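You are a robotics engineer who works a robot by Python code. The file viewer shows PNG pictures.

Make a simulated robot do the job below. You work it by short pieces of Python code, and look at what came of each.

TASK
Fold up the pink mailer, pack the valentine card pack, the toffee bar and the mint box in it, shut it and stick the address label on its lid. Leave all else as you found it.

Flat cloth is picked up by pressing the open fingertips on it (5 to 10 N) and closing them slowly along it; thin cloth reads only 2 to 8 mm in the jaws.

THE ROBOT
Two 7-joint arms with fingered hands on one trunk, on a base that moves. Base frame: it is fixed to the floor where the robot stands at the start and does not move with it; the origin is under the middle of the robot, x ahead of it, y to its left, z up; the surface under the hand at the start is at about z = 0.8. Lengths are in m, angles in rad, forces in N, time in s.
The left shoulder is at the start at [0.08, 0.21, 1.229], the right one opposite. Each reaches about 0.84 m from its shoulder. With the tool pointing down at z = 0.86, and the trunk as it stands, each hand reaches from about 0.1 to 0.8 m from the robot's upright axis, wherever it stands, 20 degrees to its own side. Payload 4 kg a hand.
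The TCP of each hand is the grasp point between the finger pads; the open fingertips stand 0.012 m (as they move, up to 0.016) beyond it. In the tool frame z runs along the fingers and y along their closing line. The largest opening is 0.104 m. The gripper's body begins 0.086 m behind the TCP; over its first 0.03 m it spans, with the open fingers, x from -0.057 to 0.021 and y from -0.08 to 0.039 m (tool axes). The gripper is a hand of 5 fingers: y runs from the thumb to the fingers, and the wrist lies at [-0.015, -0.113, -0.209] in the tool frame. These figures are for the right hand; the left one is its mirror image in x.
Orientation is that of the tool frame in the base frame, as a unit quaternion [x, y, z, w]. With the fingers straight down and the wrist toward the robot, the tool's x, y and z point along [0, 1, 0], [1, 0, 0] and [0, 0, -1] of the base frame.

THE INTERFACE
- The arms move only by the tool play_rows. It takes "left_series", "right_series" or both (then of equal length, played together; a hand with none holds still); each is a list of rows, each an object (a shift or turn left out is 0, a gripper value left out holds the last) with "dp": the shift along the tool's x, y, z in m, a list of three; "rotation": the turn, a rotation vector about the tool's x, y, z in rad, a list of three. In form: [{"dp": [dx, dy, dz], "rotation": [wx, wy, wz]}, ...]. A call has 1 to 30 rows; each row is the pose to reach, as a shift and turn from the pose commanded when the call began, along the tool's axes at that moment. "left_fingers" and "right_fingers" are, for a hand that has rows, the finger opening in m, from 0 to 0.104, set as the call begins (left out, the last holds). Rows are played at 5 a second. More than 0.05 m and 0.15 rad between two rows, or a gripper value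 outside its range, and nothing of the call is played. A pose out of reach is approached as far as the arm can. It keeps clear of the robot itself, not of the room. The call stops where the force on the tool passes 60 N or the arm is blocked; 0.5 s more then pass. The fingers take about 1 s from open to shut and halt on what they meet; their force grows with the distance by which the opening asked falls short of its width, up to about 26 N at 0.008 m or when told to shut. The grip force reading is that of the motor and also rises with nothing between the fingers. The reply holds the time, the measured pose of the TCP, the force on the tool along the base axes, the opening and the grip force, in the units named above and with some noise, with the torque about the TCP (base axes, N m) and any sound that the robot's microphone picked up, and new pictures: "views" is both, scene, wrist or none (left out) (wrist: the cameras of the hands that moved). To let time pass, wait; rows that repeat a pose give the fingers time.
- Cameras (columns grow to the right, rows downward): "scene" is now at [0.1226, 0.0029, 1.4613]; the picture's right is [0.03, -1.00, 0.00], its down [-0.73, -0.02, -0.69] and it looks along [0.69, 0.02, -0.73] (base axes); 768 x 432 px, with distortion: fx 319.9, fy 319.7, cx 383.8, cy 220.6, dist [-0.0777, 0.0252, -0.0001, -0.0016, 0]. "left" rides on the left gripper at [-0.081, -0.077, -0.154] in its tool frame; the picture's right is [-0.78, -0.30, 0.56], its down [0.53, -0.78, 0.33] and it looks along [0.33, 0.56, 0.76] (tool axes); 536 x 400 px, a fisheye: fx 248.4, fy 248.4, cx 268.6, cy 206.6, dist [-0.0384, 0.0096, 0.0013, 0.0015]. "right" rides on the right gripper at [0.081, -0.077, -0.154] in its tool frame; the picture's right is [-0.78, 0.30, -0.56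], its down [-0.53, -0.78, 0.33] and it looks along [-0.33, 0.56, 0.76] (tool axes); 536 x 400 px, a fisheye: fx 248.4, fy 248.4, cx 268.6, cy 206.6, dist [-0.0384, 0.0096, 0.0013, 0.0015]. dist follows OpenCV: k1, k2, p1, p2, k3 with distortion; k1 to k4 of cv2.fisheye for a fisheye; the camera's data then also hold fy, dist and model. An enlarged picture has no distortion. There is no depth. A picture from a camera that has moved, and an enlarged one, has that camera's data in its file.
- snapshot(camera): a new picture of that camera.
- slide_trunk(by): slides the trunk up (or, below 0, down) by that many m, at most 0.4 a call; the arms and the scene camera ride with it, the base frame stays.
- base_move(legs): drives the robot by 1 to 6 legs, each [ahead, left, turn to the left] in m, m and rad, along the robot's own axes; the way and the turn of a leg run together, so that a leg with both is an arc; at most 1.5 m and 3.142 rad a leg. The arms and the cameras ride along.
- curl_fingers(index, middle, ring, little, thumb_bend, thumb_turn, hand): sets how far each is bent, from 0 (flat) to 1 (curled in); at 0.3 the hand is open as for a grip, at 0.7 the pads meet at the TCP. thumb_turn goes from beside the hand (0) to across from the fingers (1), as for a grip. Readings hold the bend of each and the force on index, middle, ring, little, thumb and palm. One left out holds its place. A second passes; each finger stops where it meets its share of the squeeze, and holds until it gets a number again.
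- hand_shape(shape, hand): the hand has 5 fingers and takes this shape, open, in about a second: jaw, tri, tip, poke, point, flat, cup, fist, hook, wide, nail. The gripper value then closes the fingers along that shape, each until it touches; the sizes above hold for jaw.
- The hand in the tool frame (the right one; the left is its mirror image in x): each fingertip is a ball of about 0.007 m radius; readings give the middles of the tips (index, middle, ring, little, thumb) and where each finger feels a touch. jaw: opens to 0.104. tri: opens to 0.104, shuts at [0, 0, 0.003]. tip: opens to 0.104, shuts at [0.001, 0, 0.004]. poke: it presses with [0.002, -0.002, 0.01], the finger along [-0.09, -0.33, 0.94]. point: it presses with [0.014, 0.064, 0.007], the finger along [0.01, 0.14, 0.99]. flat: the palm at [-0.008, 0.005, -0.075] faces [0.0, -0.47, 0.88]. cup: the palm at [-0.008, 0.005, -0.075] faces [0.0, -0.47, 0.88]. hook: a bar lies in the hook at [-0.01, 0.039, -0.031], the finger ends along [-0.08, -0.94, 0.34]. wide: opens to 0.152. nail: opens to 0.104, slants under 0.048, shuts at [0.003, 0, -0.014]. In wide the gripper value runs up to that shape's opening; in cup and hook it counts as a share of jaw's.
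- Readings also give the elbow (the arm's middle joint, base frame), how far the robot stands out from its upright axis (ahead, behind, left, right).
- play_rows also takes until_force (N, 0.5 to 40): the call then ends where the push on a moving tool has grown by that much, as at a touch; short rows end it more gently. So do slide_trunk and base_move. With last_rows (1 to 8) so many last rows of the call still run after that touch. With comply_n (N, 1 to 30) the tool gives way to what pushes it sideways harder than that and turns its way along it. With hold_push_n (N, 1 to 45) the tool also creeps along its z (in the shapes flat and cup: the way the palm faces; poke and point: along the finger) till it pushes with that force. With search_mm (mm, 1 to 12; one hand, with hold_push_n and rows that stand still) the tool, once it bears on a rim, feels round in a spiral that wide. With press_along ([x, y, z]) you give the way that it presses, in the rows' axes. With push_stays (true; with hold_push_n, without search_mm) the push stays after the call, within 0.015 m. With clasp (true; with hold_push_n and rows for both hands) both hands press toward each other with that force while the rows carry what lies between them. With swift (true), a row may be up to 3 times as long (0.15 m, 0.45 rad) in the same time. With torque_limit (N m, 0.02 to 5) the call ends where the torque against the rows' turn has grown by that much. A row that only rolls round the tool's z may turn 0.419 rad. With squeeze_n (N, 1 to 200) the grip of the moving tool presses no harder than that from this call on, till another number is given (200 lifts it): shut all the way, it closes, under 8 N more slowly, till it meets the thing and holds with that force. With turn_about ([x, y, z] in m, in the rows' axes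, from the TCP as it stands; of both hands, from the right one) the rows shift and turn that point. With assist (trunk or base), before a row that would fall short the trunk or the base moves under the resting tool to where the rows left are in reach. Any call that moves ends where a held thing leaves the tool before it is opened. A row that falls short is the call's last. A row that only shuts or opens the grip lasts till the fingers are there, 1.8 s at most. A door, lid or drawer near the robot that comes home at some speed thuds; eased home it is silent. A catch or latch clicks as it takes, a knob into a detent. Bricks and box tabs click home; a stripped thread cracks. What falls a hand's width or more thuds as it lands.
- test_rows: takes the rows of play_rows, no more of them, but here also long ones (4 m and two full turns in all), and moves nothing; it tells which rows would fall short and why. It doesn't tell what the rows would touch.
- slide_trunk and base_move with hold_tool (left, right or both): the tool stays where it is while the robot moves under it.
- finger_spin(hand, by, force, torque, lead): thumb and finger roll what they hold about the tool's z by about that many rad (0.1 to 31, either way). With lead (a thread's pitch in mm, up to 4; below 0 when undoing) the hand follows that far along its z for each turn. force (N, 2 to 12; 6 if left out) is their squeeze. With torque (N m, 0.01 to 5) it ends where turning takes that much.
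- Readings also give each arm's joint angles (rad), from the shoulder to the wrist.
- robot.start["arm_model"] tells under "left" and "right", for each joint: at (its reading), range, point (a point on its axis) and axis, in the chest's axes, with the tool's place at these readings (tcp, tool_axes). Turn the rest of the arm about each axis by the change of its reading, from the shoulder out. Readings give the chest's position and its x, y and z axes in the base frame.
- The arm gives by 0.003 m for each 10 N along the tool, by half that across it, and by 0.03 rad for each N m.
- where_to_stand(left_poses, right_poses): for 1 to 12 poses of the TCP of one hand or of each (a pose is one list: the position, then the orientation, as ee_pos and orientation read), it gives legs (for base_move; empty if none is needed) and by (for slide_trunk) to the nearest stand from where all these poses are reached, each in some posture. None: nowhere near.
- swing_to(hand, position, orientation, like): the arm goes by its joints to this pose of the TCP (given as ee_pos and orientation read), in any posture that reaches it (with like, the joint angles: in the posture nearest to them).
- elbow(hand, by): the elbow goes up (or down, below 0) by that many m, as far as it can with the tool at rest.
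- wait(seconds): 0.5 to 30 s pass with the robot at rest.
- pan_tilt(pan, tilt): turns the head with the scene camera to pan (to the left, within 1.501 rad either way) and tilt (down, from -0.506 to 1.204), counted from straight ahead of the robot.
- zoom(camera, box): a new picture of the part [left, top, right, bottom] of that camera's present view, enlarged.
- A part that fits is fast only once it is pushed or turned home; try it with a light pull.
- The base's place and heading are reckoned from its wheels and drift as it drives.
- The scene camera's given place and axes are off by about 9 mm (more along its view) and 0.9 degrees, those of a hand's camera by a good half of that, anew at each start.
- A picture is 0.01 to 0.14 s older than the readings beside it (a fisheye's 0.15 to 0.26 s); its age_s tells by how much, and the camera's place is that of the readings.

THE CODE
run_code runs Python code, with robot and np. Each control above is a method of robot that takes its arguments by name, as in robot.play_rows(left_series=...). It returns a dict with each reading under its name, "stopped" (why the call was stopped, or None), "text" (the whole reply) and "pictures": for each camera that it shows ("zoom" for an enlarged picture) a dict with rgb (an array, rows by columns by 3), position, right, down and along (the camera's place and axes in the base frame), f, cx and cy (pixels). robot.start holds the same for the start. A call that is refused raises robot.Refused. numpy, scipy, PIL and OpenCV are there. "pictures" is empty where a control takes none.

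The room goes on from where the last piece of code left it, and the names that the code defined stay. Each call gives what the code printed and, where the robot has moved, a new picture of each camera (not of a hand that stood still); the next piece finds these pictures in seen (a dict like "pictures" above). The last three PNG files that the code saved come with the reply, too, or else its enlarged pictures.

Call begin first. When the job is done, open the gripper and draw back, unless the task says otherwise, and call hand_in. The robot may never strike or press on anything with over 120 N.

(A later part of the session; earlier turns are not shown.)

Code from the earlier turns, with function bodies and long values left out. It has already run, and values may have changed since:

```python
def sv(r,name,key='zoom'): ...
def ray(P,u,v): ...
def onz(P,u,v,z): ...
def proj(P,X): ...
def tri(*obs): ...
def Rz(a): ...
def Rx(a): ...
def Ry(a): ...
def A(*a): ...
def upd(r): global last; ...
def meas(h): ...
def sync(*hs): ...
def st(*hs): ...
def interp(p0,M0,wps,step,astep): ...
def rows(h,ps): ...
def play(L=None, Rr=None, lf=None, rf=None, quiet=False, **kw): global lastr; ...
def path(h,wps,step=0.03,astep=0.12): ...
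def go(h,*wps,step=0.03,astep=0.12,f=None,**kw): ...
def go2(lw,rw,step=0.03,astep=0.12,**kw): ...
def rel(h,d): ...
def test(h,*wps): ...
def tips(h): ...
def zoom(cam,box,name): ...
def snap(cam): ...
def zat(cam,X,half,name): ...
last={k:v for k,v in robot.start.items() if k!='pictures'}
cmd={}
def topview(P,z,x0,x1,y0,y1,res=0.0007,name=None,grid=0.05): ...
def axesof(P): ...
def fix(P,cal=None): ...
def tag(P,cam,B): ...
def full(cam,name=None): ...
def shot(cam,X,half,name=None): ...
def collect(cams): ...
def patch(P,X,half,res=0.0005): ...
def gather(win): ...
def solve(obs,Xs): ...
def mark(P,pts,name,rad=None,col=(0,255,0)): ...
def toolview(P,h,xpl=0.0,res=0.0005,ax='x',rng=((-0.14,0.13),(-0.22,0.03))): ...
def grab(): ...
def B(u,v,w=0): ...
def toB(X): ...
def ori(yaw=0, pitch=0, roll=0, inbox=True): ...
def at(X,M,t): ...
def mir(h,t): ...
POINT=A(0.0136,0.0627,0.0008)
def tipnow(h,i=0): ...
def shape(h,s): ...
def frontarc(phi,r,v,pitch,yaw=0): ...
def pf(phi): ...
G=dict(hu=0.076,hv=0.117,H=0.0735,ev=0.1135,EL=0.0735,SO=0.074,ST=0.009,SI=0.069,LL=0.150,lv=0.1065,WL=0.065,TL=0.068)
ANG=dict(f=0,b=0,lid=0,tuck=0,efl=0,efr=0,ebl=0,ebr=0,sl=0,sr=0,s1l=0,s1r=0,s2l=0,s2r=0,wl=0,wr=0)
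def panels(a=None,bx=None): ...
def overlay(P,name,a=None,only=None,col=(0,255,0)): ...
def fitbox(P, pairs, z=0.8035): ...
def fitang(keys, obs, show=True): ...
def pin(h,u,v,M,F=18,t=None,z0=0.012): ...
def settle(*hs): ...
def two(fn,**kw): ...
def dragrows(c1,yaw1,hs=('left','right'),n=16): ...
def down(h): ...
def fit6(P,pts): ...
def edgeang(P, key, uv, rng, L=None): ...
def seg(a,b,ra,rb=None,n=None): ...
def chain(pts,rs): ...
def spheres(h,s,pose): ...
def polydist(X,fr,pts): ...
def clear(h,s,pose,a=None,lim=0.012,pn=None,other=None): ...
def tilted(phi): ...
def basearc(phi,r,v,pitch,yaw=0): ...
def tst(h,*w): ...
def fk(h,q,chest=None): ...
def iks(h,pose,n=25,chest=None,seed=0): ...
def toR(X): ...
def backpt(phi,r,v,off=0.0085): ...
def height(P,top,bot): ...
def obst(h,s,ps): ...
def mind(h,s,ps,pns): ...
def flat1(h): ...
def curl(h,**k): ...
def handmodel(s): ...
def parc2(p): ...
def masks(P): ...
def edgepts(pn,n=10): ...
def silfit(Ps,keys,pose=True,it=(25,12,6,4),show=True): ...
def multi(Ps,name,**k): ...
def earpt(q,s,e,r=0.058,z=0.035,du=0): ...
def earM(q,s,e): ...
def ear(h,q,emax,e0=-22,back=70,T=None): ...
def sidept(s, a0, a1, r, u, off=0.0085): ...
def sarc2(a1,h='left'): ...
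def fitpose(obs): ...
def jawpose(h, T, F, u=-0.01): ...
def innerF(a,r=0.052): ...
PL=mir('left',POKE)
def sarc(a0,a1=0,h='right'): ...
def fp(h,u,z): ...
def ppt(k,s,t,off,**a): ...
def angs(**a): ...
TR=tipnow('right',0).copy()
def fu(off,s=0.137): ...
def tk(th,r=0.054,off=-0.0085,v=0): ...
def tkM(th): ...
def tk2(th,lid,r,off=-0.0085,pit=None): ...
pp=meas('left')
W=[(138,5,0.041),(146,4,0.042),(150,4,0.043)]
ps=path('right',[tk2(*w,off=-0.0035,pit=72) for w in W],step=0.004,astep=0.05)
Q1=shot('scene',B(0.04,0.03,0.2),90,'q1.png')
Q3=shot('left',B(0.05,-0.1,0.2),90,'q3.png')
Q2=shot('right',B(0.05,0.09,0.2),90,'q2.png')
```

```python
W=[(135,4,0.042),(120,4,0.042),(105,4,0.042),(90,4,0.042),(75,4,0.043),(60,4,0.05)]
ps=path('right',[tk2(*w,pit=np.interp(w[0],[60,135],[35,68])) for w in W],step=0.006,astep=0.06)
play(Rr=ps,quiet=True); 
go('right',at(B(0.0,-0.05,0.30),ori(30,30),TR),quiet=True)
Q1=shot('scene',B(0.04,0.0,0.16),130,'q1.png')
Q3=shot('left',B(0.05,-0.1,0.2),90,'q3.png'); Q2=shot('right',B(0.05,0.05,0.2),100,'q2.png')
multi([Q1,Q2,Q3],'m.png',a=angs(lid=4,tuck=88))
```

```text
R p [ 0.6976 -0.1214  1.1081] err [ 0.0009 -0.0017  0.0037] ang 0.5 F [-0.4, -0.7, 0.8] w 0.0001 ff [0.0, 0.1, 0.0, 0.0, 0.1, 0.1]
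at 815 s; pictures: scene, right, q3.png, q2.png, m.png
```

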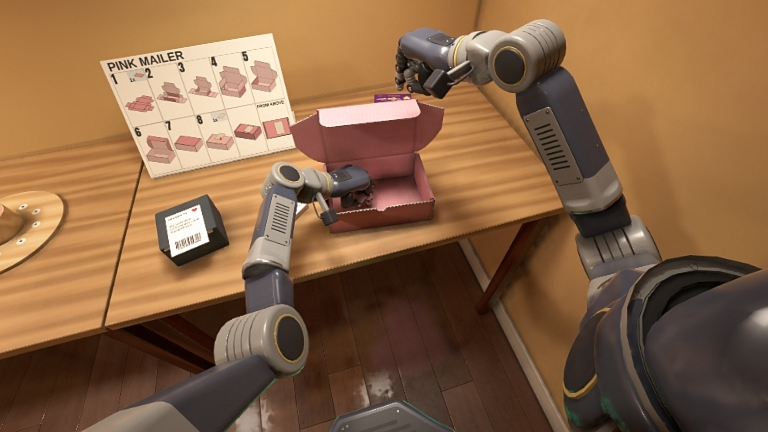

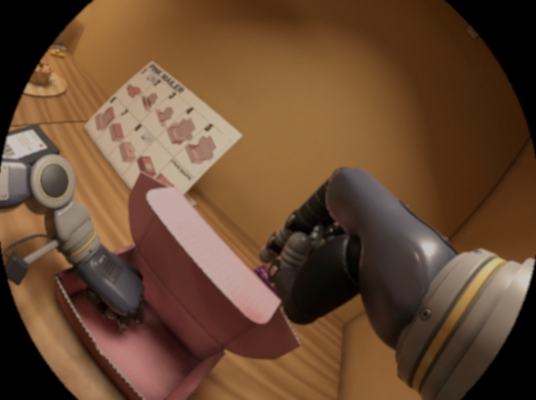

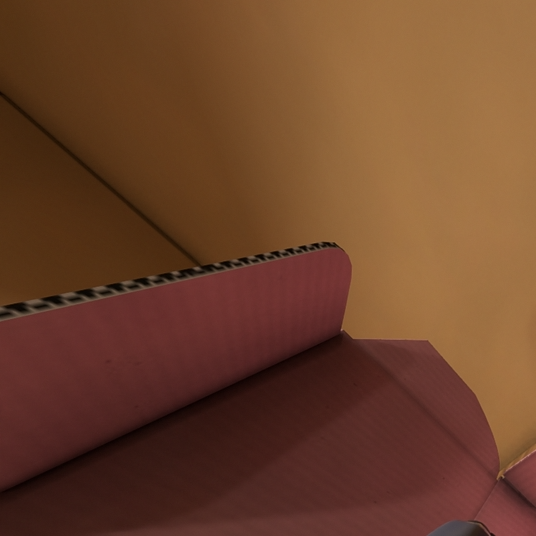

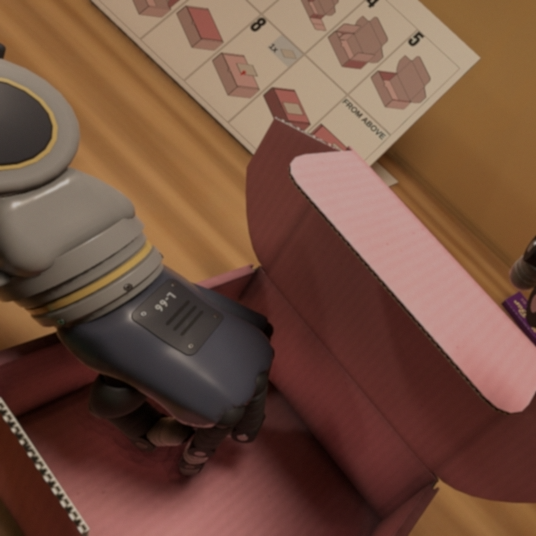

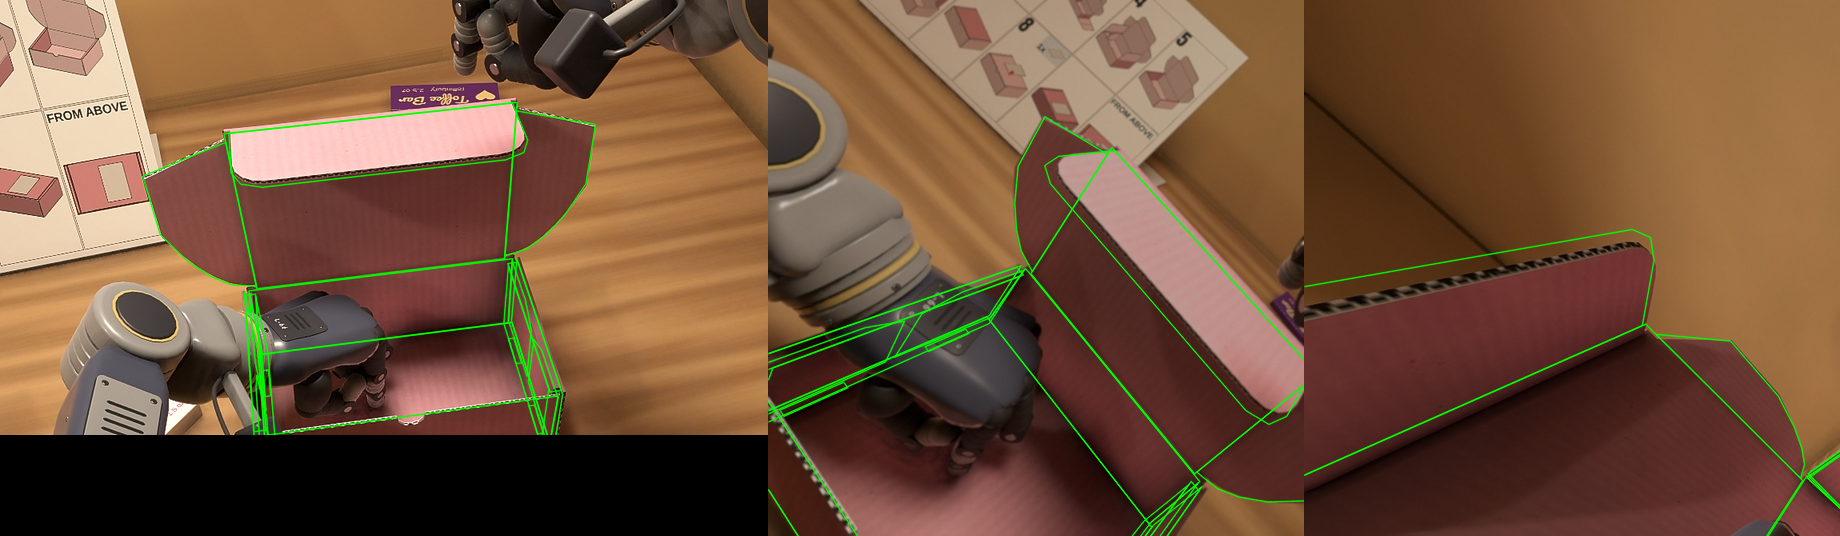

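```python
G['TL']=0.062; ANG.update(lid=3.5,tuck=87)
go('left',rel('left',[0,0,0.04]),step=0.012,quiet=True); settle('left')
r=robot.base_move(legs=[[0.16,-0.035,0]],hold_tool='both'); upd(r); print(r['stopped']); print(r['text'][-700:])
sync(); st()
```

```text
L p [ 0.6908 -0.0456  0.8427] err [ 0.0014 -0.0013 -0.0099] ang 0.7 F [0.3, 0.0, 1.0] w 0.0 ff [0.0, 0.1, 0.0, 0.0, 0.1, 0.0]
None
t_grasp_force: 0.1
right_shape: poke
right_bend: [0.71, 0.93, 0.95, 0.96, 1.0, 1.0]
right_finger forces: [0.1, 0.0, 0.0, 0.1, 0.0, 0.0]
right_fingertips: [[0.0025, -0.0002, 0.0025], [-0.0092, -0.0025, -0.0466], [-0.0249, -0.0067, -0.0549], [-0.0375, -0.0088, -0.0627], [0.0065, -0.0045, -0.0408]]
right_joint angles: [1.087, 0.852, -0.869, 2.363, 0.902, -1.407, 0.29]
right_elbow: [0.4595, -0.4021, 0.9852]
trunk travel left (down, up): [-0.569, 0.271]
robot x, y, heading: [0.2327, -0.0221, 0.156]
stands out: [0.504, 0.27, 0.3, 0.485]
chest position: [0.2327, -0.023, 1.1938]
chest axes: [[0.9883, 0.1528, -0.0016], [-0.1528, 0.9883, 0.0008], [0.0017, -0.0006, 1.0]]
head pan, tilt: [-0.278, 0.922]
L p [ 0.6861 -0.0448  0.8421] err [0. 0. 0.] ang 0.0 F [-0.2, -1.6, 0.2] w 0.0 ff [0.1, 0.0, 0.0, 0.0, 0.0, 0.0]
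R p [ 0.6951 -0.1215  1.1079] err [0. 0. 0.] ang 0.0 F [-0.2, 0.8, -0.1] w 0.0001 ff [0.1, 0.0, 0.0, 0.1, 0.0, 0.0]
at 821 s; pictures: scene, left
```

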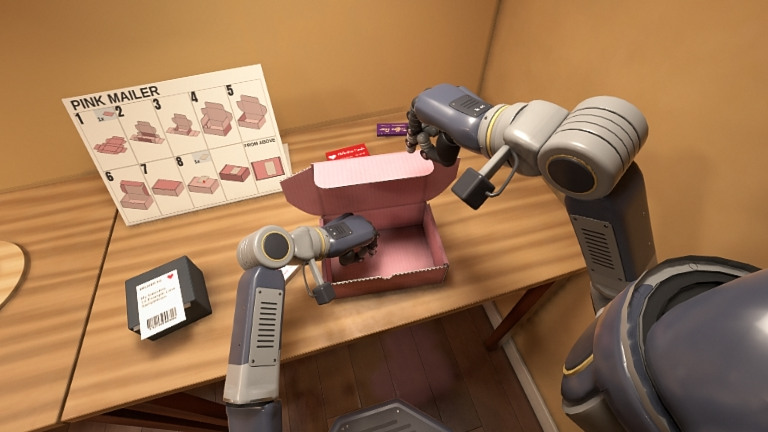

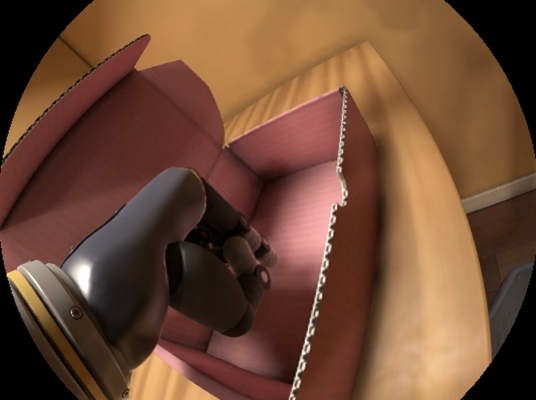

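```python
Q1=shot('scene',B(0.02,0.0,0.11),150,'q1.png'); overlay(Q1,'o.png')
def wingpt(sg,a,d=0.044,s=0.042,off=0.0075,lid=None):
    (o,F),_=panels(angs(lid=ANG['lid'] if lid is None else lid))['lid']; e1,ev,n=F.T; a=np.radians(a)
    return o+s*e1+sg*0.1065*ev+d*(np.cos(a)*sg*ev+np.sin(a)*n)+off*(-np.cos(a)*n+np.sin(a)*sg*ev)
pinp=at(B(-0.012,-0.005,0.0095),ori(-68,18),PL)
print('pin',clear('left','poke',pinp))
def wM(sg,a,y0,y1,p0,p1): return ori(-sg*np.interp(a,[0,145],[y0,y1]),np.interp(a,[0,145],[p0,p1]))
for cfg in ((100,55,55,60),(95,50,40,60),(90,40,45,60)):
    print(cfg)
    for a in (-5,20,50,80,110,145):
        ps=at(wingpt(-1,a),wM(-1,a,*cfg),TR); w=ps[0]+ps[1]@A(-0.015,-0.113,-0.209)
        print('  ',a,w.round(2),clear('right','poke',ps,angs(wr=a),other=('poke',pinp)))
```

```text
pin index/base:0 index/table:2
(100, 55, 55, 60)
   -5 [ 0.85 -0.44  0.95] index/wr:-3 thumb/wr:9 others/wr:11
   20 [ 0.81 -0.45  0.95] index/wr:-2
   50 [ 0.75 -0.45  0.94] index/wr:-3
   80 [ 0.7  -0.42  0.94] index/wr:-3
   110 [ 0.66 -0.39  0.93] index/wr:-3
   145 [ 0.63 -0.35  0.93] index/wr:-2 others/lid:5 others/wr:5
(95, 50, 40, 60)
   -5 [ 0.83 -0.43  1.01] index/wr:-7 thumb/wr:0 palm/wr:3 others/wr:10
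   20 [ 0.79 -0.44  1.  ] index/wr:-2 thumb/wr:8 others/wr:10 palm/wr:11
   50 [ 0.73 -0.44  0.98] index/wr:-3 others/wr:10
   80 [ 0.68 -0.42  0.96] index/wr:-3 others/wr:11
   110 [ 0.64 -0.38  0.95] index/wr:-3 others/wr:12
   145 [ 0.61 -0.34  0.93] index/wr:-2 others/lid:9 others/wr:9
(90, 40, 45, 60)
   -5 [ 0.81 -0.44  0.99] index/wr:-8 thumb/wr:2 others/wr:8 palm/wr:8
   20 [ 0.77 -0.45  0.98] index/wr:-2 thumb/wr:8 others/wr:11
   50 [ 0.7  -0.44  0.97] index/wr:-3
   80 [ 0.65 -0.41  0.96] index/wr:-3
   110 [ 0.61 -0.37  0.94] index/wr:-3
   145 [ 0.58 -0.31  0.93] index/wr:-2
at 821 s; pictures: q1.png, o.png
```

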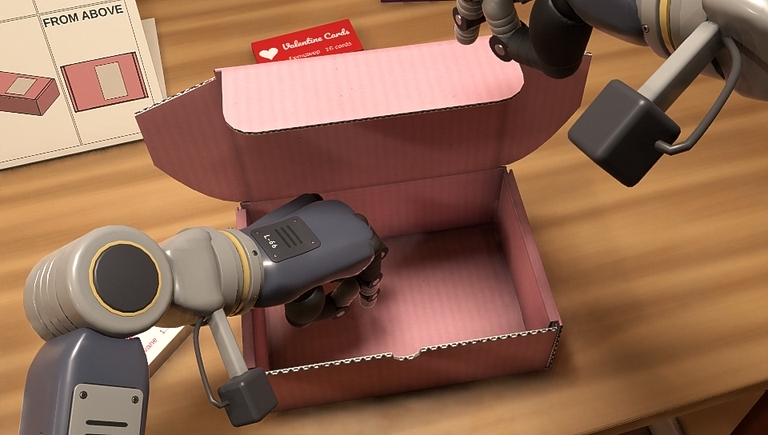

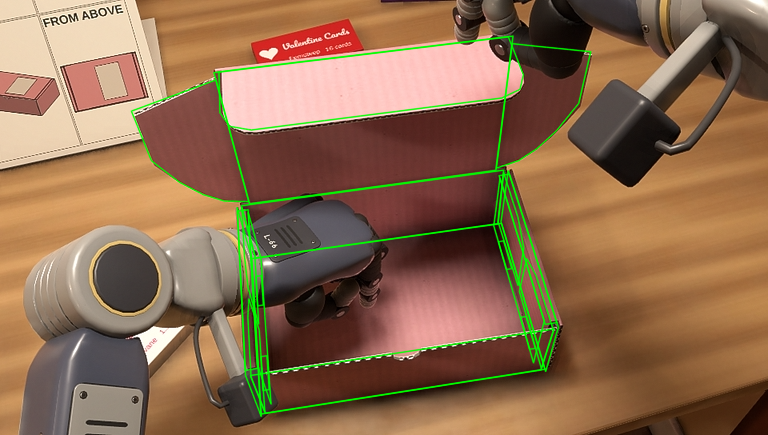

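```python
fitpose([(Q1,(-0.078,-0.118,0.001),(549,369)),(Q1,(0.074,-0.107,0.0026),(496,224)),(Q1,(0.079,0.113,0.075),(241,205)),(Q1,(0.079,-0.113,0.075),(506,169)),(Q1,(-0.079,0,0.0748),(406,351))])
cfg=(100,55,58,60)
def wg(sg,a,T,**k): return at(wingpt(sg,a,**k),wM(sg,a,*cfg),T)
pre=at(wingpt(-1,-15,d=0.10,s=0.10,off=0.02),wM(-1,0,*cfg),TR)
tst('right',at(B(0.03,-0.22,0.26),ori(70,45),TR),pre,wg(-1,-12,TR,off=0.015),*[wg(-1,a,TR) for a in (0,30,60,90,120,145)])
Mp=ori(-68,18)
go('left',at(B(-0.012,-0.005,0.04),Mp,PL),quiet=True)
pin('left',-0.012,-0.005,Mp,F=16)
```

```text
{'c': array([ 0.6951, -0.0699,  0.8012]), 'yaw': np.float64(1.743742129878689)} d [ 0.0007 -0.0021 -0.013 ] res [-0.5  0.8 -2.8  0.3  2.9 -0.3 -0.9  0.3  0.8 -0.3]
right hand would fall short: row 2, 3, 4 (row 2: joint 6 at its end (1 is at the shoulder); short by 0.039 m and 0.175 rad; another posture of the arm reaches the last pose; with assist the robot looks for a place from which the rows are in reach)
L p [ 0.686  -0.0723  0.8433] err [ 0.0008 -0.0001 -0.0009] ang 0.3 F [-0.1, 0.6, -0.3] w 0.0 ff [0.0, 0.0, 0.0, 0.0, 0.0, 0.0]
L p [ 0.6863 -0.0739  0.8224] err [ 0.0015 -0.0007 -0.0025] ang 0.4 F [0.0, -0.7, -0.3] w 0.0 ff [0.0, 0.1, 0.0, 0.0, 0.0, 0.0]
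STOPPED stopped in row 5 (left hand): the force on the tool changed by as much as was asked; the commanded pose now lies on the row's line, as far along as the tool got
L p [ 0.687  -0.0737  0.8139] err [0. 0. 0.] ang 0.0 F [0.7, -0.2, 0.2] w 0.0 ff [0.1, 0.0, 0.0, 0.0, 0.0, 0.0]
>> left_mean force: [-0.61, 1.14, 13.65] | left_touch: [[-0.0052, 0.0032, 0.0107], -, -, -, -] | right_mean force: [-0.03, -0.08, -0.11]
L p [ 0.6867 -0.0754  0.8117] err [0. 0. 0.] ang 0.0 F [-0.3, 0.7, 16.1] w 0.0 ff [15.9, 0.0, 0.0, 0.0, 0.0, 0.0]
tip [-0.0113 -0.0062  0.0083]
at 826 s; pictures: scene, left
```

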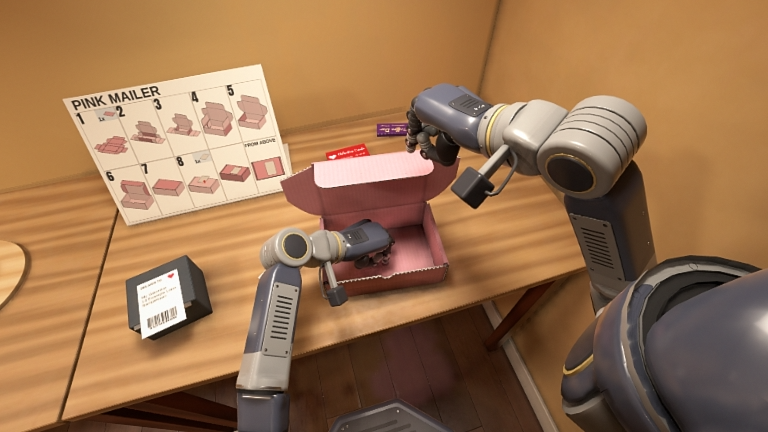

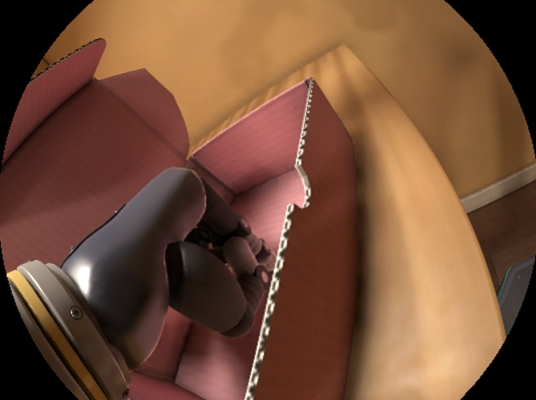

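```python
pinp=meas('left')
def wM(sg,a,y0,y1,p0,p1,r0=0,r1=0): return ori(-sg*np.interp(a,[0,145],[y0,y1]),np.interp(a,[0,145],[p0,p1]),-sg*np.interp(a,[0,145],[r0,r1]))
def trial(h,sh,T,c,as_=(-5,20,50,80,110,145),**k):
    global cfg; cfg=c; sg=1 if h=='left' else -1; print(sh,c)
    for a in as_:
        ps=wg(sg,a,T,**k); w=ps[0]+ps[1]@A(sg*0.015,-0.113,-0.209)
        print('  ',a,w.round(2),clear(h,sh,ps,angs(**{'w'+h[0]:a}),other=('poke',pinp)))
    pre=at(wingpt(sg,-15,d=0.09,s=0.07,off=0.02),wM(sg,0,*cfg),T)
    tst(h,at(B(0.0,sg*0.22,0.24),ori(-sg*55,50),T),pre,wg(sg,-12,T,off=0.015),*[wg(sg,a,T) for a in (0,30,60,90,120,145)])
trial('right','poke',TR,(80,50,60,60,0,0),off=0.011)
trial('right','poke',TR,(65,40,60,60,35,20),off=0.011)
trial('right','point',POINT,(80,45,65,65,60,30),off=0.011)
trial('right','point',POINT,(80,50,45,50,0,0),off=0.011)
```

```text
poke (80, 50, 60, 60, 0, 0)
   -5 [ 0.78 -0.46  0.93] index/wr:-7 thumb/wr:7 others/wr:8
   20 [ 0.74 -0.46  0.93] index/wr:1
   50 [ 0.69 -0.44  0.93] index/wr:1
   80 [ 0.65 -0.42  0.93] index/wr:1
   110 [ 0.62 -0.38  0.93] index/wr:1
   145 [ 0.61 -0.34  0.93] index/wr:1
every row is in reach
poke (65, 40, 60, 60, 35, 20)
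   -5 [ 0.72 -0.44  0.92] index/wr:4 thumb/wr:9
   20 [ 0.68 -0.44  0.92] index/wr:3
   50 [ 0.64 -0.42  0.92] index/wr:2
   80 [ 0.61 -0.4   0.92] index/wr:2
   110 [ 0.59 -0.36  0.92] index/wr:1
   145 [ 0.58 -0.32  0.92] index/wr:1
every row is in reach
point (80, 45, 65, 65, 60, 30)
   -5 [ 0.71 -0.47  0.86] index/wr:3 wrist/table:10
   20 [ 0.67 -0.47  0.86] index/wr:3 wrist/table:6
   50 [ 0.63 -0.45  0.85] wrist/table:2 index/wr:3
   80 [ 0.59 -0.42  0.85] wrist/table:-1 index/wr:3
   110 [ 0.57 -0.38  0.85] wrist/table:2 index/wr:3 thumb/s1r:9 thumb/sr:9
   145 [ 0.55 -0.33  0.84] thumb/s1r:-12 thumb/sr:-12 others/s1r:-8 others/sr:-8 thumb/efr:-7 thumb/s2r:-6 others/ebr:0 others/s2r:1 wrist/table:2 index/wr:3 others/efr:3
every row is in reach
point (80, 50, 45, 50, 0, 0)
   -5 [ 0.78 -0.49  0.94] index/wr:-2
   20 [ 0.74 -0.49  0.94] index/wr:3
   50 [ 0.69 -0.48  0.93] index/wr:3
   80 [ 0.65 -0.45  0.93] index/wr:3
   110 [ 0.62 -0.42  0.92] index/wr:3
   145 [ 0.6  -0.38  0.92] index/wr:3 thumb/s1r:11 thumb/sr:11
right hand would fall short: row 2 (row 2: joint 4 at its end (1 is at the shoulder); short by 0.004 m and 0.017 rad; another posture of the arm reaches the last pose; with assist the robot looks for a place from which the rows are in reach)
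at 826 s; pictures: scene
```

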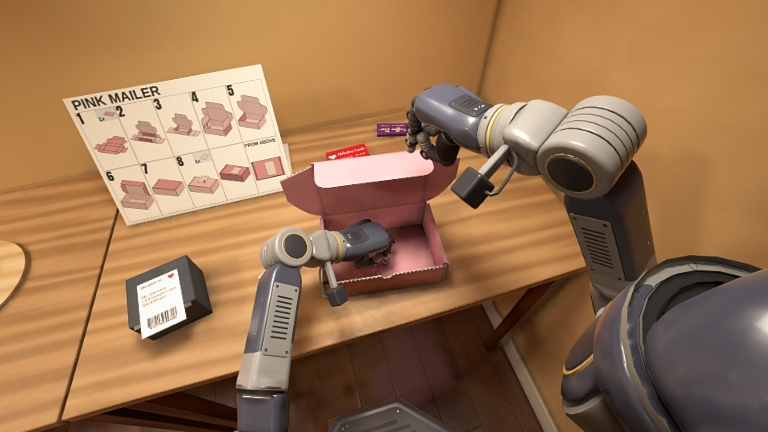

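```python
cfg=(65,40,60,60,35,20); WK=dict(s=0.05,d=0.044)
pre=at(wingpt(-1,-15,d=0.09,s=0.07,off=0.02),wM(-1,0,*cfg),TR)
go('right',at(B(0.0,-0.22,0.26),ori(55,50),TR),at(B(0.03,-0.23,0.17),wM(-1,0,*cfg),TR),pre,quiet=True)
go('right',wg(-1,-10,TR,off=0.013,**WK),step=0.012)
for a,b in ((-10,45),(45,100)):
    ps=path('right',[wg(-1,t,TR,off=0.006,**WK) for t in list(range(a+5,b,5))+[b]],step=0.004)
    play(Rr=ps+[ps[-1]]*1,quiet=True); st(); print(b,toB(tips('left')[0]),toB(tips('right')[0]),last['right_touch'])
    if last['right_finger forces'][0]>12: break
Ps=[full(c) for c in ('scene','right','left')]; multi(Ps,'m.png',a=angs(wr=b-10))
```

```text
R p [ 0.8254 -0.2582  0.9484] err [ 0.0006 -0.0009  0.0002] ang 0.3 F [-0.2, 0.3, 0.5] w 0.0001 ff [0.1, 0.0, 0.0, 0.0, 0.0, 0.1]
>> left_touch: [[-0.0038, 0.0075, 0.0102], -, -, -, -]
R p [ 0.8005 -0.2187  0.9292] err [-0.0011 -0.0014  0.0012] ang 0.4 F [-0.4, 0.7, -0.2] w 0.0001 ff [0.0, 0.0, 0.1, 0.0, 0.1, 0.1]
L p [ 0.6869 -0.0746  0.8107] err [ 0.0002  0.0008 -0.001 ] ang 0.0 F [-3.0, 1.9, 16.1] w 0.0 ff [16.3, 0.1, 0.1, 0.0, 0.0, 0.0]
R p [ 0.7527 -0.2163  0.9275] err [-0.0009 -0.003  -0.0004] ang 0.4 F [3.0, -1.3, -1.2] w 0.0001 ff [3.4, 0.0, 0.0, 0.0, 0.0, 0.0]
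45 [-0.0084 -0.0091  0.0065] [ 0.051  -0.1452  0.127 ] [[0.0066, -0.0041, 0.0037], None, None, None, None]
L p [ 0.6871 -0.0745  0.8093] err [ 0.0004  0.0009 -0.0024] ang 0.0 F [-2.0, 2.2, 15.3] w 0.0 ff [15.8, 0.0, 0.0, 0.0, 0.1, 0.0]
R p [ 0.7344 -0.1784  0.9284] err [ 0.     -0.0015  0.0004] ang 0.4 F [-0.8, -2.3, -0.4] w 0.0001 ff [2.1, 0.1, 0.0, 0.0, 0.1, 0.0]
100 [-0.0076 -0.0095  0.005 ] [ 0.0363 -0.1066  0.127 ] [[0.0048, 0.0032, 0.0111], None, None, None, None]
at 837 s; pictures: scene, right, m.png
```

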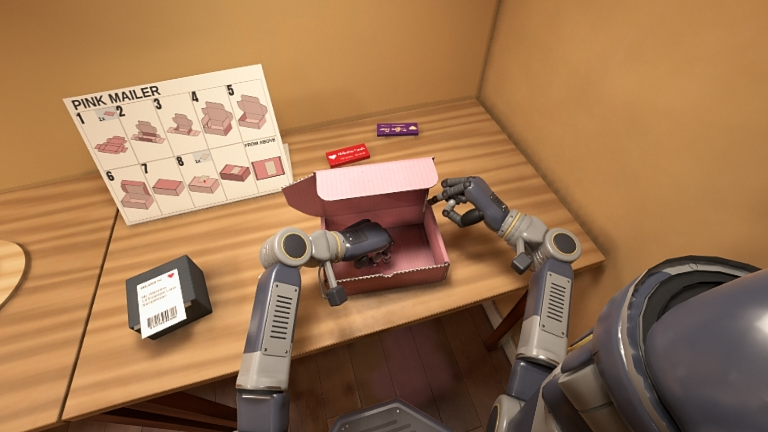

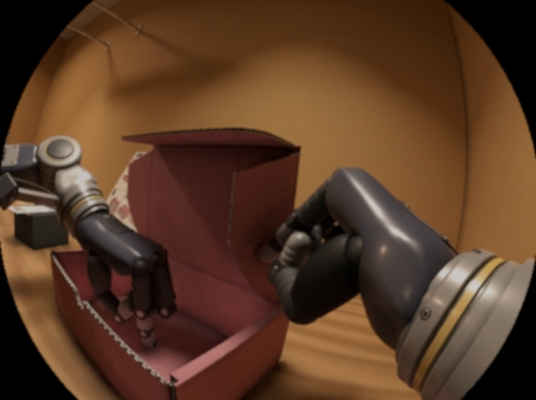

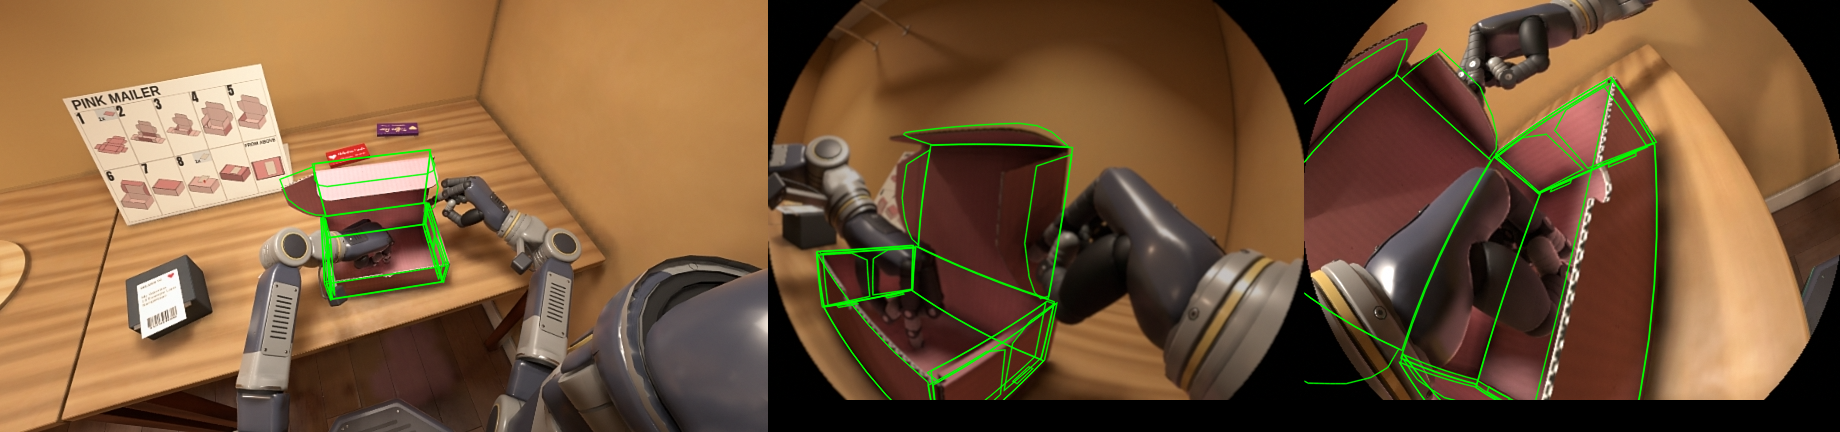

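```python
pinp=meas('left'); print(clear('left','poke',pinp,angs(wr=125,lid=9)),'|',clear('left','poke',pinp,angs(wr=145,lid=5)))
ps=path('right',[wg(-1,t,TR,off=0.006,**WK) for t in range(105,141,5)],step=0.004)
play(Rr=ps+[ps[-1]]*1,quiet=True); st(); print(toB(tips('left')[0]),toB(tips('right')[0]),last['right_touch'])
Q2=shot('right',B(0.05,-0.08,0.15),80,'q2.png');Q3=shot('left',B(0.05,-0.08,0.15),80,'q3.png'); Q1=shot('scene',B(0.04,-0.05,0.15),90)
multi([Q1,Q2,Q3],'m.png',a=angs(wr=138,lid=5))
```

```text
index/base:-4 index/table:-2 | index/base:-4 index/table:-2
L p [ 0.6872 -0.0746  0.8093] err [ 0.0005  0.0008 -0.0024] ang 0.1 F [-1.8, 1.0, 14.7] w 0.0 ff [15.5, 0.0, 0.1, 0.0, 0.1, 0.0]
R p [ 0.7431 -0.1497  0.9284] err [-0.0014 -0.0013  0.0001] ang 0.3 F [-1.5, -2.1, 0.9] w 0.0001 ff [2.1, 0.1, 0.0, 0.1, 0.1, 0.1]
[-0.0075 -0.0096  0.005 ] [ 0.0437 -0.0774  0.1252] [[0.0048, 0.0007, 0.0105], None, None, None, None]
at 839 s; pictures: scene, right, q2.png, q3.png, m.png
```

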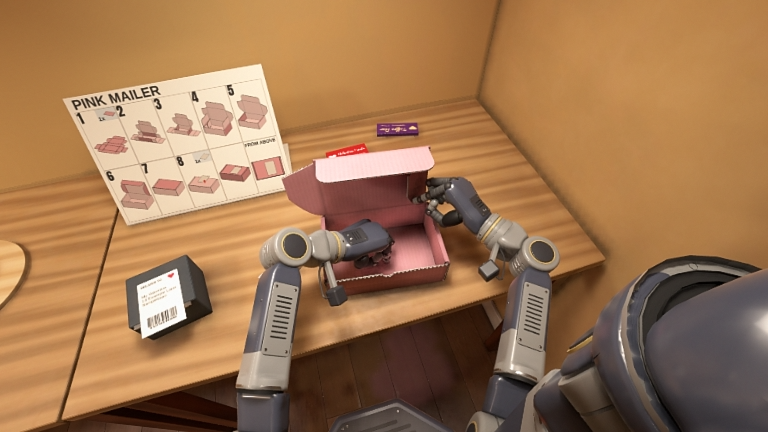

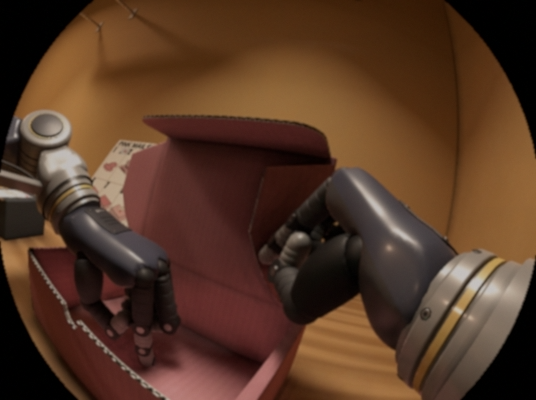

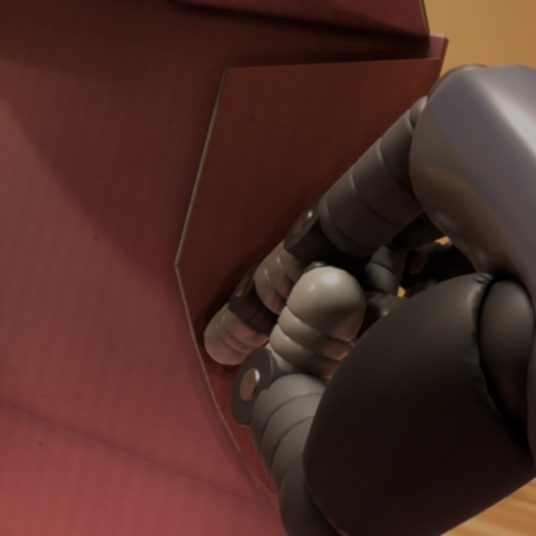

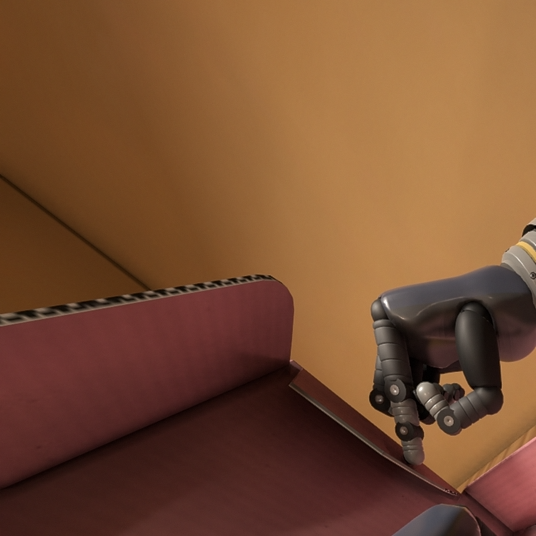

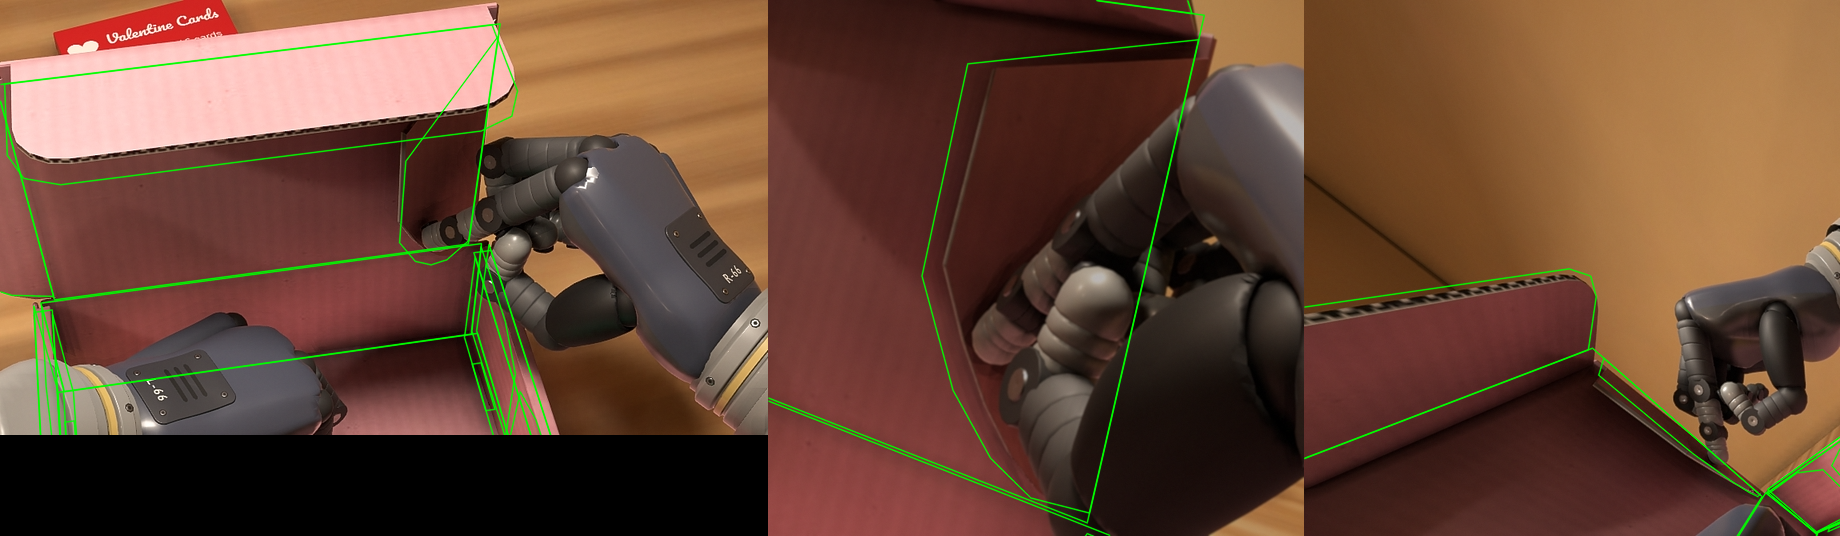

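```python
go('right',*[wg(-1,t,TR,off=0.006,**WK) for t in range(130,64,-10)],wg(-1,60,TR,off=0.02,**WK),step=0.008,quiet=True)
go('right',at(B(-0.06,-0.15,0.16),ori(25,62,10),TR),quiet=True)
Q2=shot('right',B(0.05,-0.1,0.15),70,'q2.png');Q3=shot('left',B(0.05,-0.1,0.15),70,'q3.png'); Q1=shot('scene',B(0.04,-0.08,0.15),60,'q1.png')
multi([Q1,Q2,Q3],'m.png',a=angs(wr=90,lid=3.5))
```

```text
R p [ 0.752  -0.2186  0.9281] err [-0.0004 -0.0013  0.0002] ang 0.5 F [0.7, -0.4, 0.5] w 0.0001 ff [0.0, 0.0, 0.0, 0.1, 0.1, 0.1]
R p [ 0.6373 -0.225   0.9648] err [-0.0018 -0.0003  0.0015] ang 0.6 F [-0.5, 0.3, 0.4] w 0.0001 ff [0.0, 0.0, 0.0, 0.1, 0.0, 0.0]
at 845 s; pictures: scene, right, q3.png, q1.png, m.png
```

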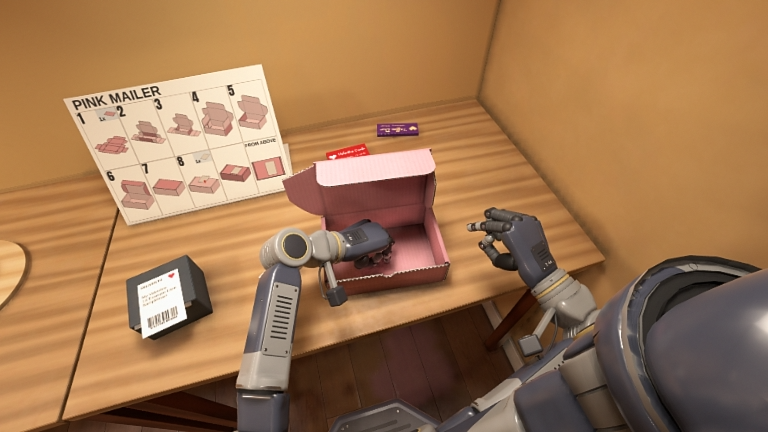

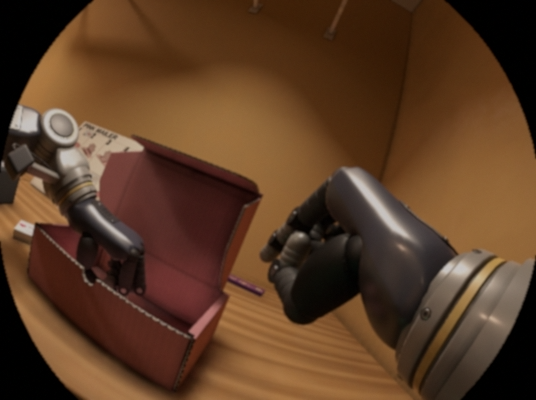

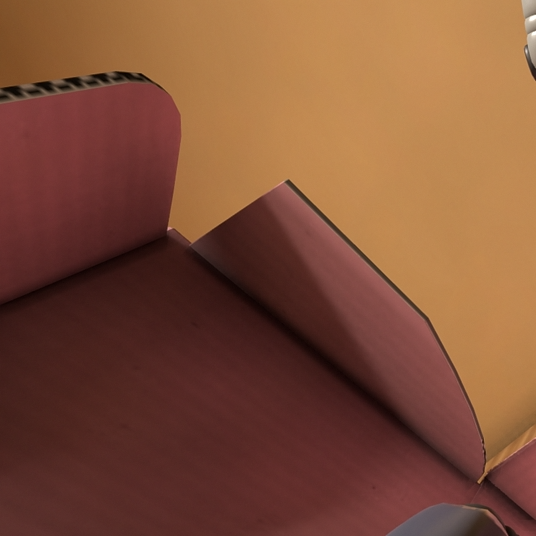

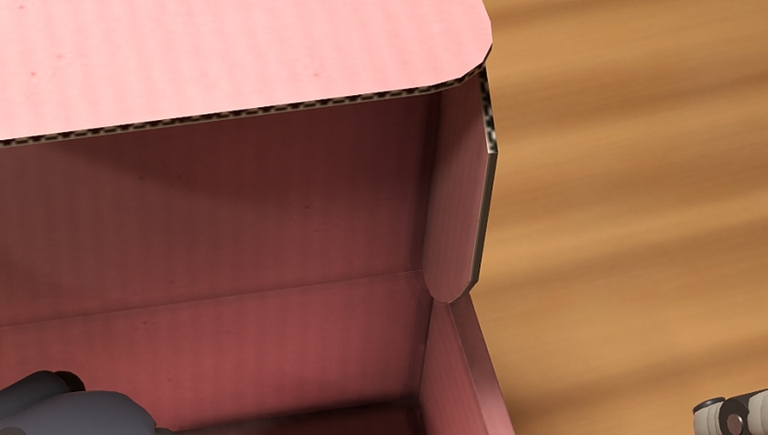

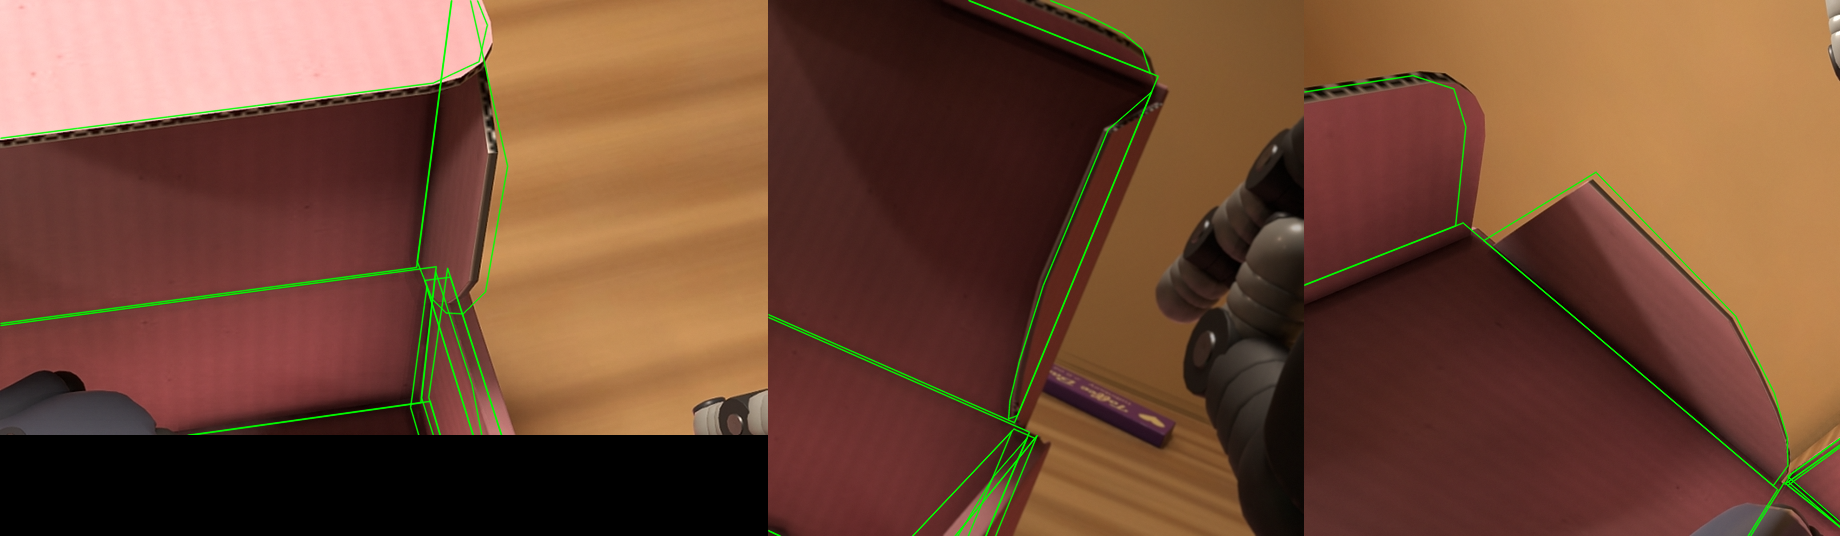

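```python
G['WL']=0.062; ANG['wr']=93
p,M=cmd['left']
go('left',rel('left',[0,0,0.04]),step=0.012,quiet=True); settle('left')
p,M=cmd['left']
W=[(p+[-0.01,0.0,0.03],M),(p+[-0.04,0.02,0.085],M),(p+[-0.05,0.15,0.12],ori(-55,35))]
for w in W: print(clear('left','poke',w))
go('left',*W,step=0.02,quiet=True)
TLp=tipnow('left',0).copy(); print(TLp)
pinp=at(B(-0.012,0.005,0.0095),ori(68,18),TR); print('pin',clear('right','poke',pinp,angs(wl=140)))
for c in ((65,40,60,60,35,20),(65,40,45,50,35,20),(60,35,48,50,40,20)):
    cfg=c; print(c)
    for a in (-10,20,50,80,110,145):
        ps=wg(1,a,TLp,off=0.011,**WK); w=ps[0]+ps[1]@A(0.015,-0.113,-0.209)
        S=spheres('left','poke',ps)
        print('  ',a,w.round(2),clear('left','poke',ps,angs(wl=a),other=('poke',pinp)),obst('left','poke',ps))
```

```text
L p [ 0.6848 -0.075   0.8422] err [-0.0019  0.0004 -0.0095] ang 0.8 F [0.3, 0.6, -0.6] w 0.0 ff [0.0, 0.0, 0.1, 0.0, 0.0, 0.0]



L p [0.6384 0.0756 0.9603] err [ 0.0035  0.0002 -0.001 ] ang 0.2 F [0.2, -0.6, -0.3] w 0.0 ff [0.0, 0.0, 0.0, 0.0, 0.0, 0.0]
[-0.0024  0.0007  0.0028]
pin index/base:0 index/table:3
(65, 40, 60, 60, 35, 20)
   -10 [0.7  0.3  0.92] index/wl:2 thumb/wl:9 {'disp': 0.001, 'mint': 0.09}
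   20 [0.66 0.3  0.92] index/wl:2 {'disp': -0.001, 'mint': 0.088}
   50 [0.62 0.28 0.92] index/wl:2 {'disp': 0.0, 'mint': 0.083}
   80 [0.59 0.25 0.93] index/wl:2 {'disp': 0.018, 'mint': 0.084}
   110 [0.57 0.21 0.93] index/wl:2 {'disp': 0.05, 'mint': 0.082}
   145 [0.56 0.17 0.93] index/wl:2 {'disp': 0.087, 'mint': 0.082}
(65, 40, 45, 50, 35, 20)
   -10 [0.73 0.31 0.97] index/wl:3 thumb/wl:6 {'disp': 0.053, 'mint': 0.107}
   20 [0.69 0.31 0.97] index/wl:2 thumb/wl:12 {'disp': 0.049, 'mint': 0.103}
   50 [0.65 0.29 0.97] index/wl:2 {'disp': 0.048, 'mint': 0.102}
   80 [0.61 0.26 0.97] index/wl:2 {'disp': 0.05, 'mint': 0.101}
   110 [0.58 0.22 0.97] index/wl:2 {'disp': 0.067, 'mint': 0.104}
   145 [0.57 0.18 0.97] index/wl:2 others/wl:7 others/lid:9 {'disp': 0.096, 'mint': 0.109}
(60, 35, 48, 50, 40, 20)
   -10 [0.71 0.31 0.96] index/wl:3 thumb/wl:7 {'disp': 0.037, 'mint': 0.102}
   20 [0.67 0.3  0.96] index/wl:2 thumb/wl:11 {'disp': 0.037, 'mint': 0.101}
   50 [0.63 0.28 0.96] index/wl:2 {'disp': 0.039, 'mint': 0.1}
   80 [0.59 0.25 0.96] index/wl:2 {'disp': 0.05, 'mint': 0.1}
   110 [0.57 0.21 0.97] index/wl:2 {'disp': 0.077, 'mint': 0.106}
   145 [0.56 0.16 0.97] index/wl:2 others/wl:10 {'disp': 0.112, 'mint': 0.113}
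at 850 s; pictures: scene, left
```

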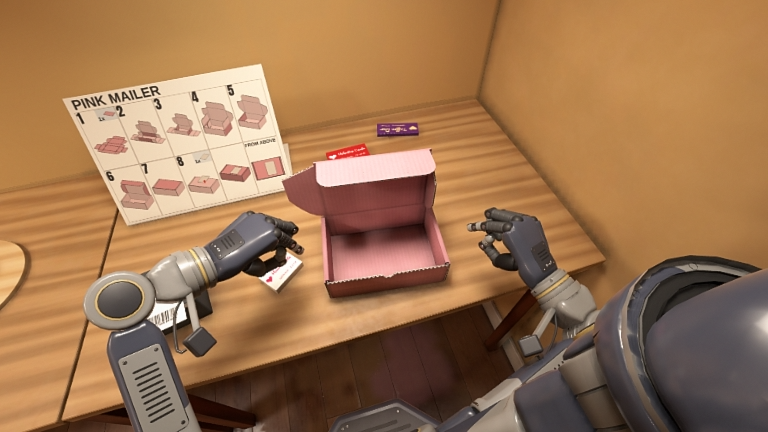

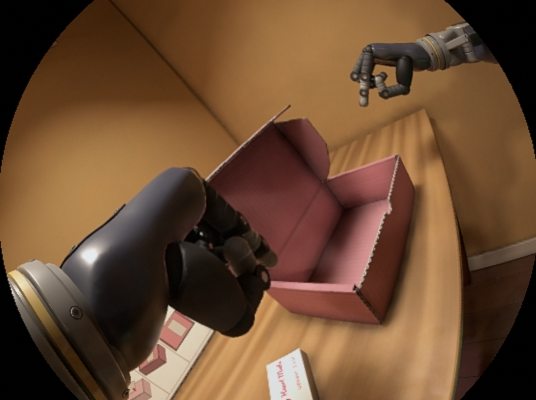

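```python
Q1=shot('scene',B(0.02,0.0,0.11),150,'q1.png')
Mp=ori(60,18)
W=[at(B(-0.06,-0.06,0.14),ori(50,30),TR),at(B(-0.035,0.0,0.11),Mp,TR),at(B(-0.014,0.005,0.06),Mp,TR),at(B(-0.012,0.005,0.0095),Mp,TR)]
for w in path('right',W,step=0.025): 
    c=clear('right','poke',w)
    if c: print(toB(w[0]),c)
tst('right',*W)
cfg=(62,38,46,53,35,20)
preL=at(wingpt(1,-10,d=0.088,s=0.07,off=0.014),wM(1,0,*cfg),TLp)
tst('left',at(B(0.03,0.22,0.17),wM(1,0,*cfg),TLp),preL,*[wg(1,a,TLp,**WK) for a in (-10,30,60,90,120,145)])
S=spheres('left','poke',preL); print(type(S), max((np.atleast_2d(x[1])[:,0]+x[2]).max() for x in S) if isinstance(S,list) else list(S.keys()))
```

```text
[-0.0101  0.0043  0.0127] index/base:0 index/table:3
every row is in reach
every row is in reach
<class 'dict'> ['palm', 'wrist', 'cam', 'index', 'others', 'thumb']
at 850 s; pictures: scene, q1.png
```

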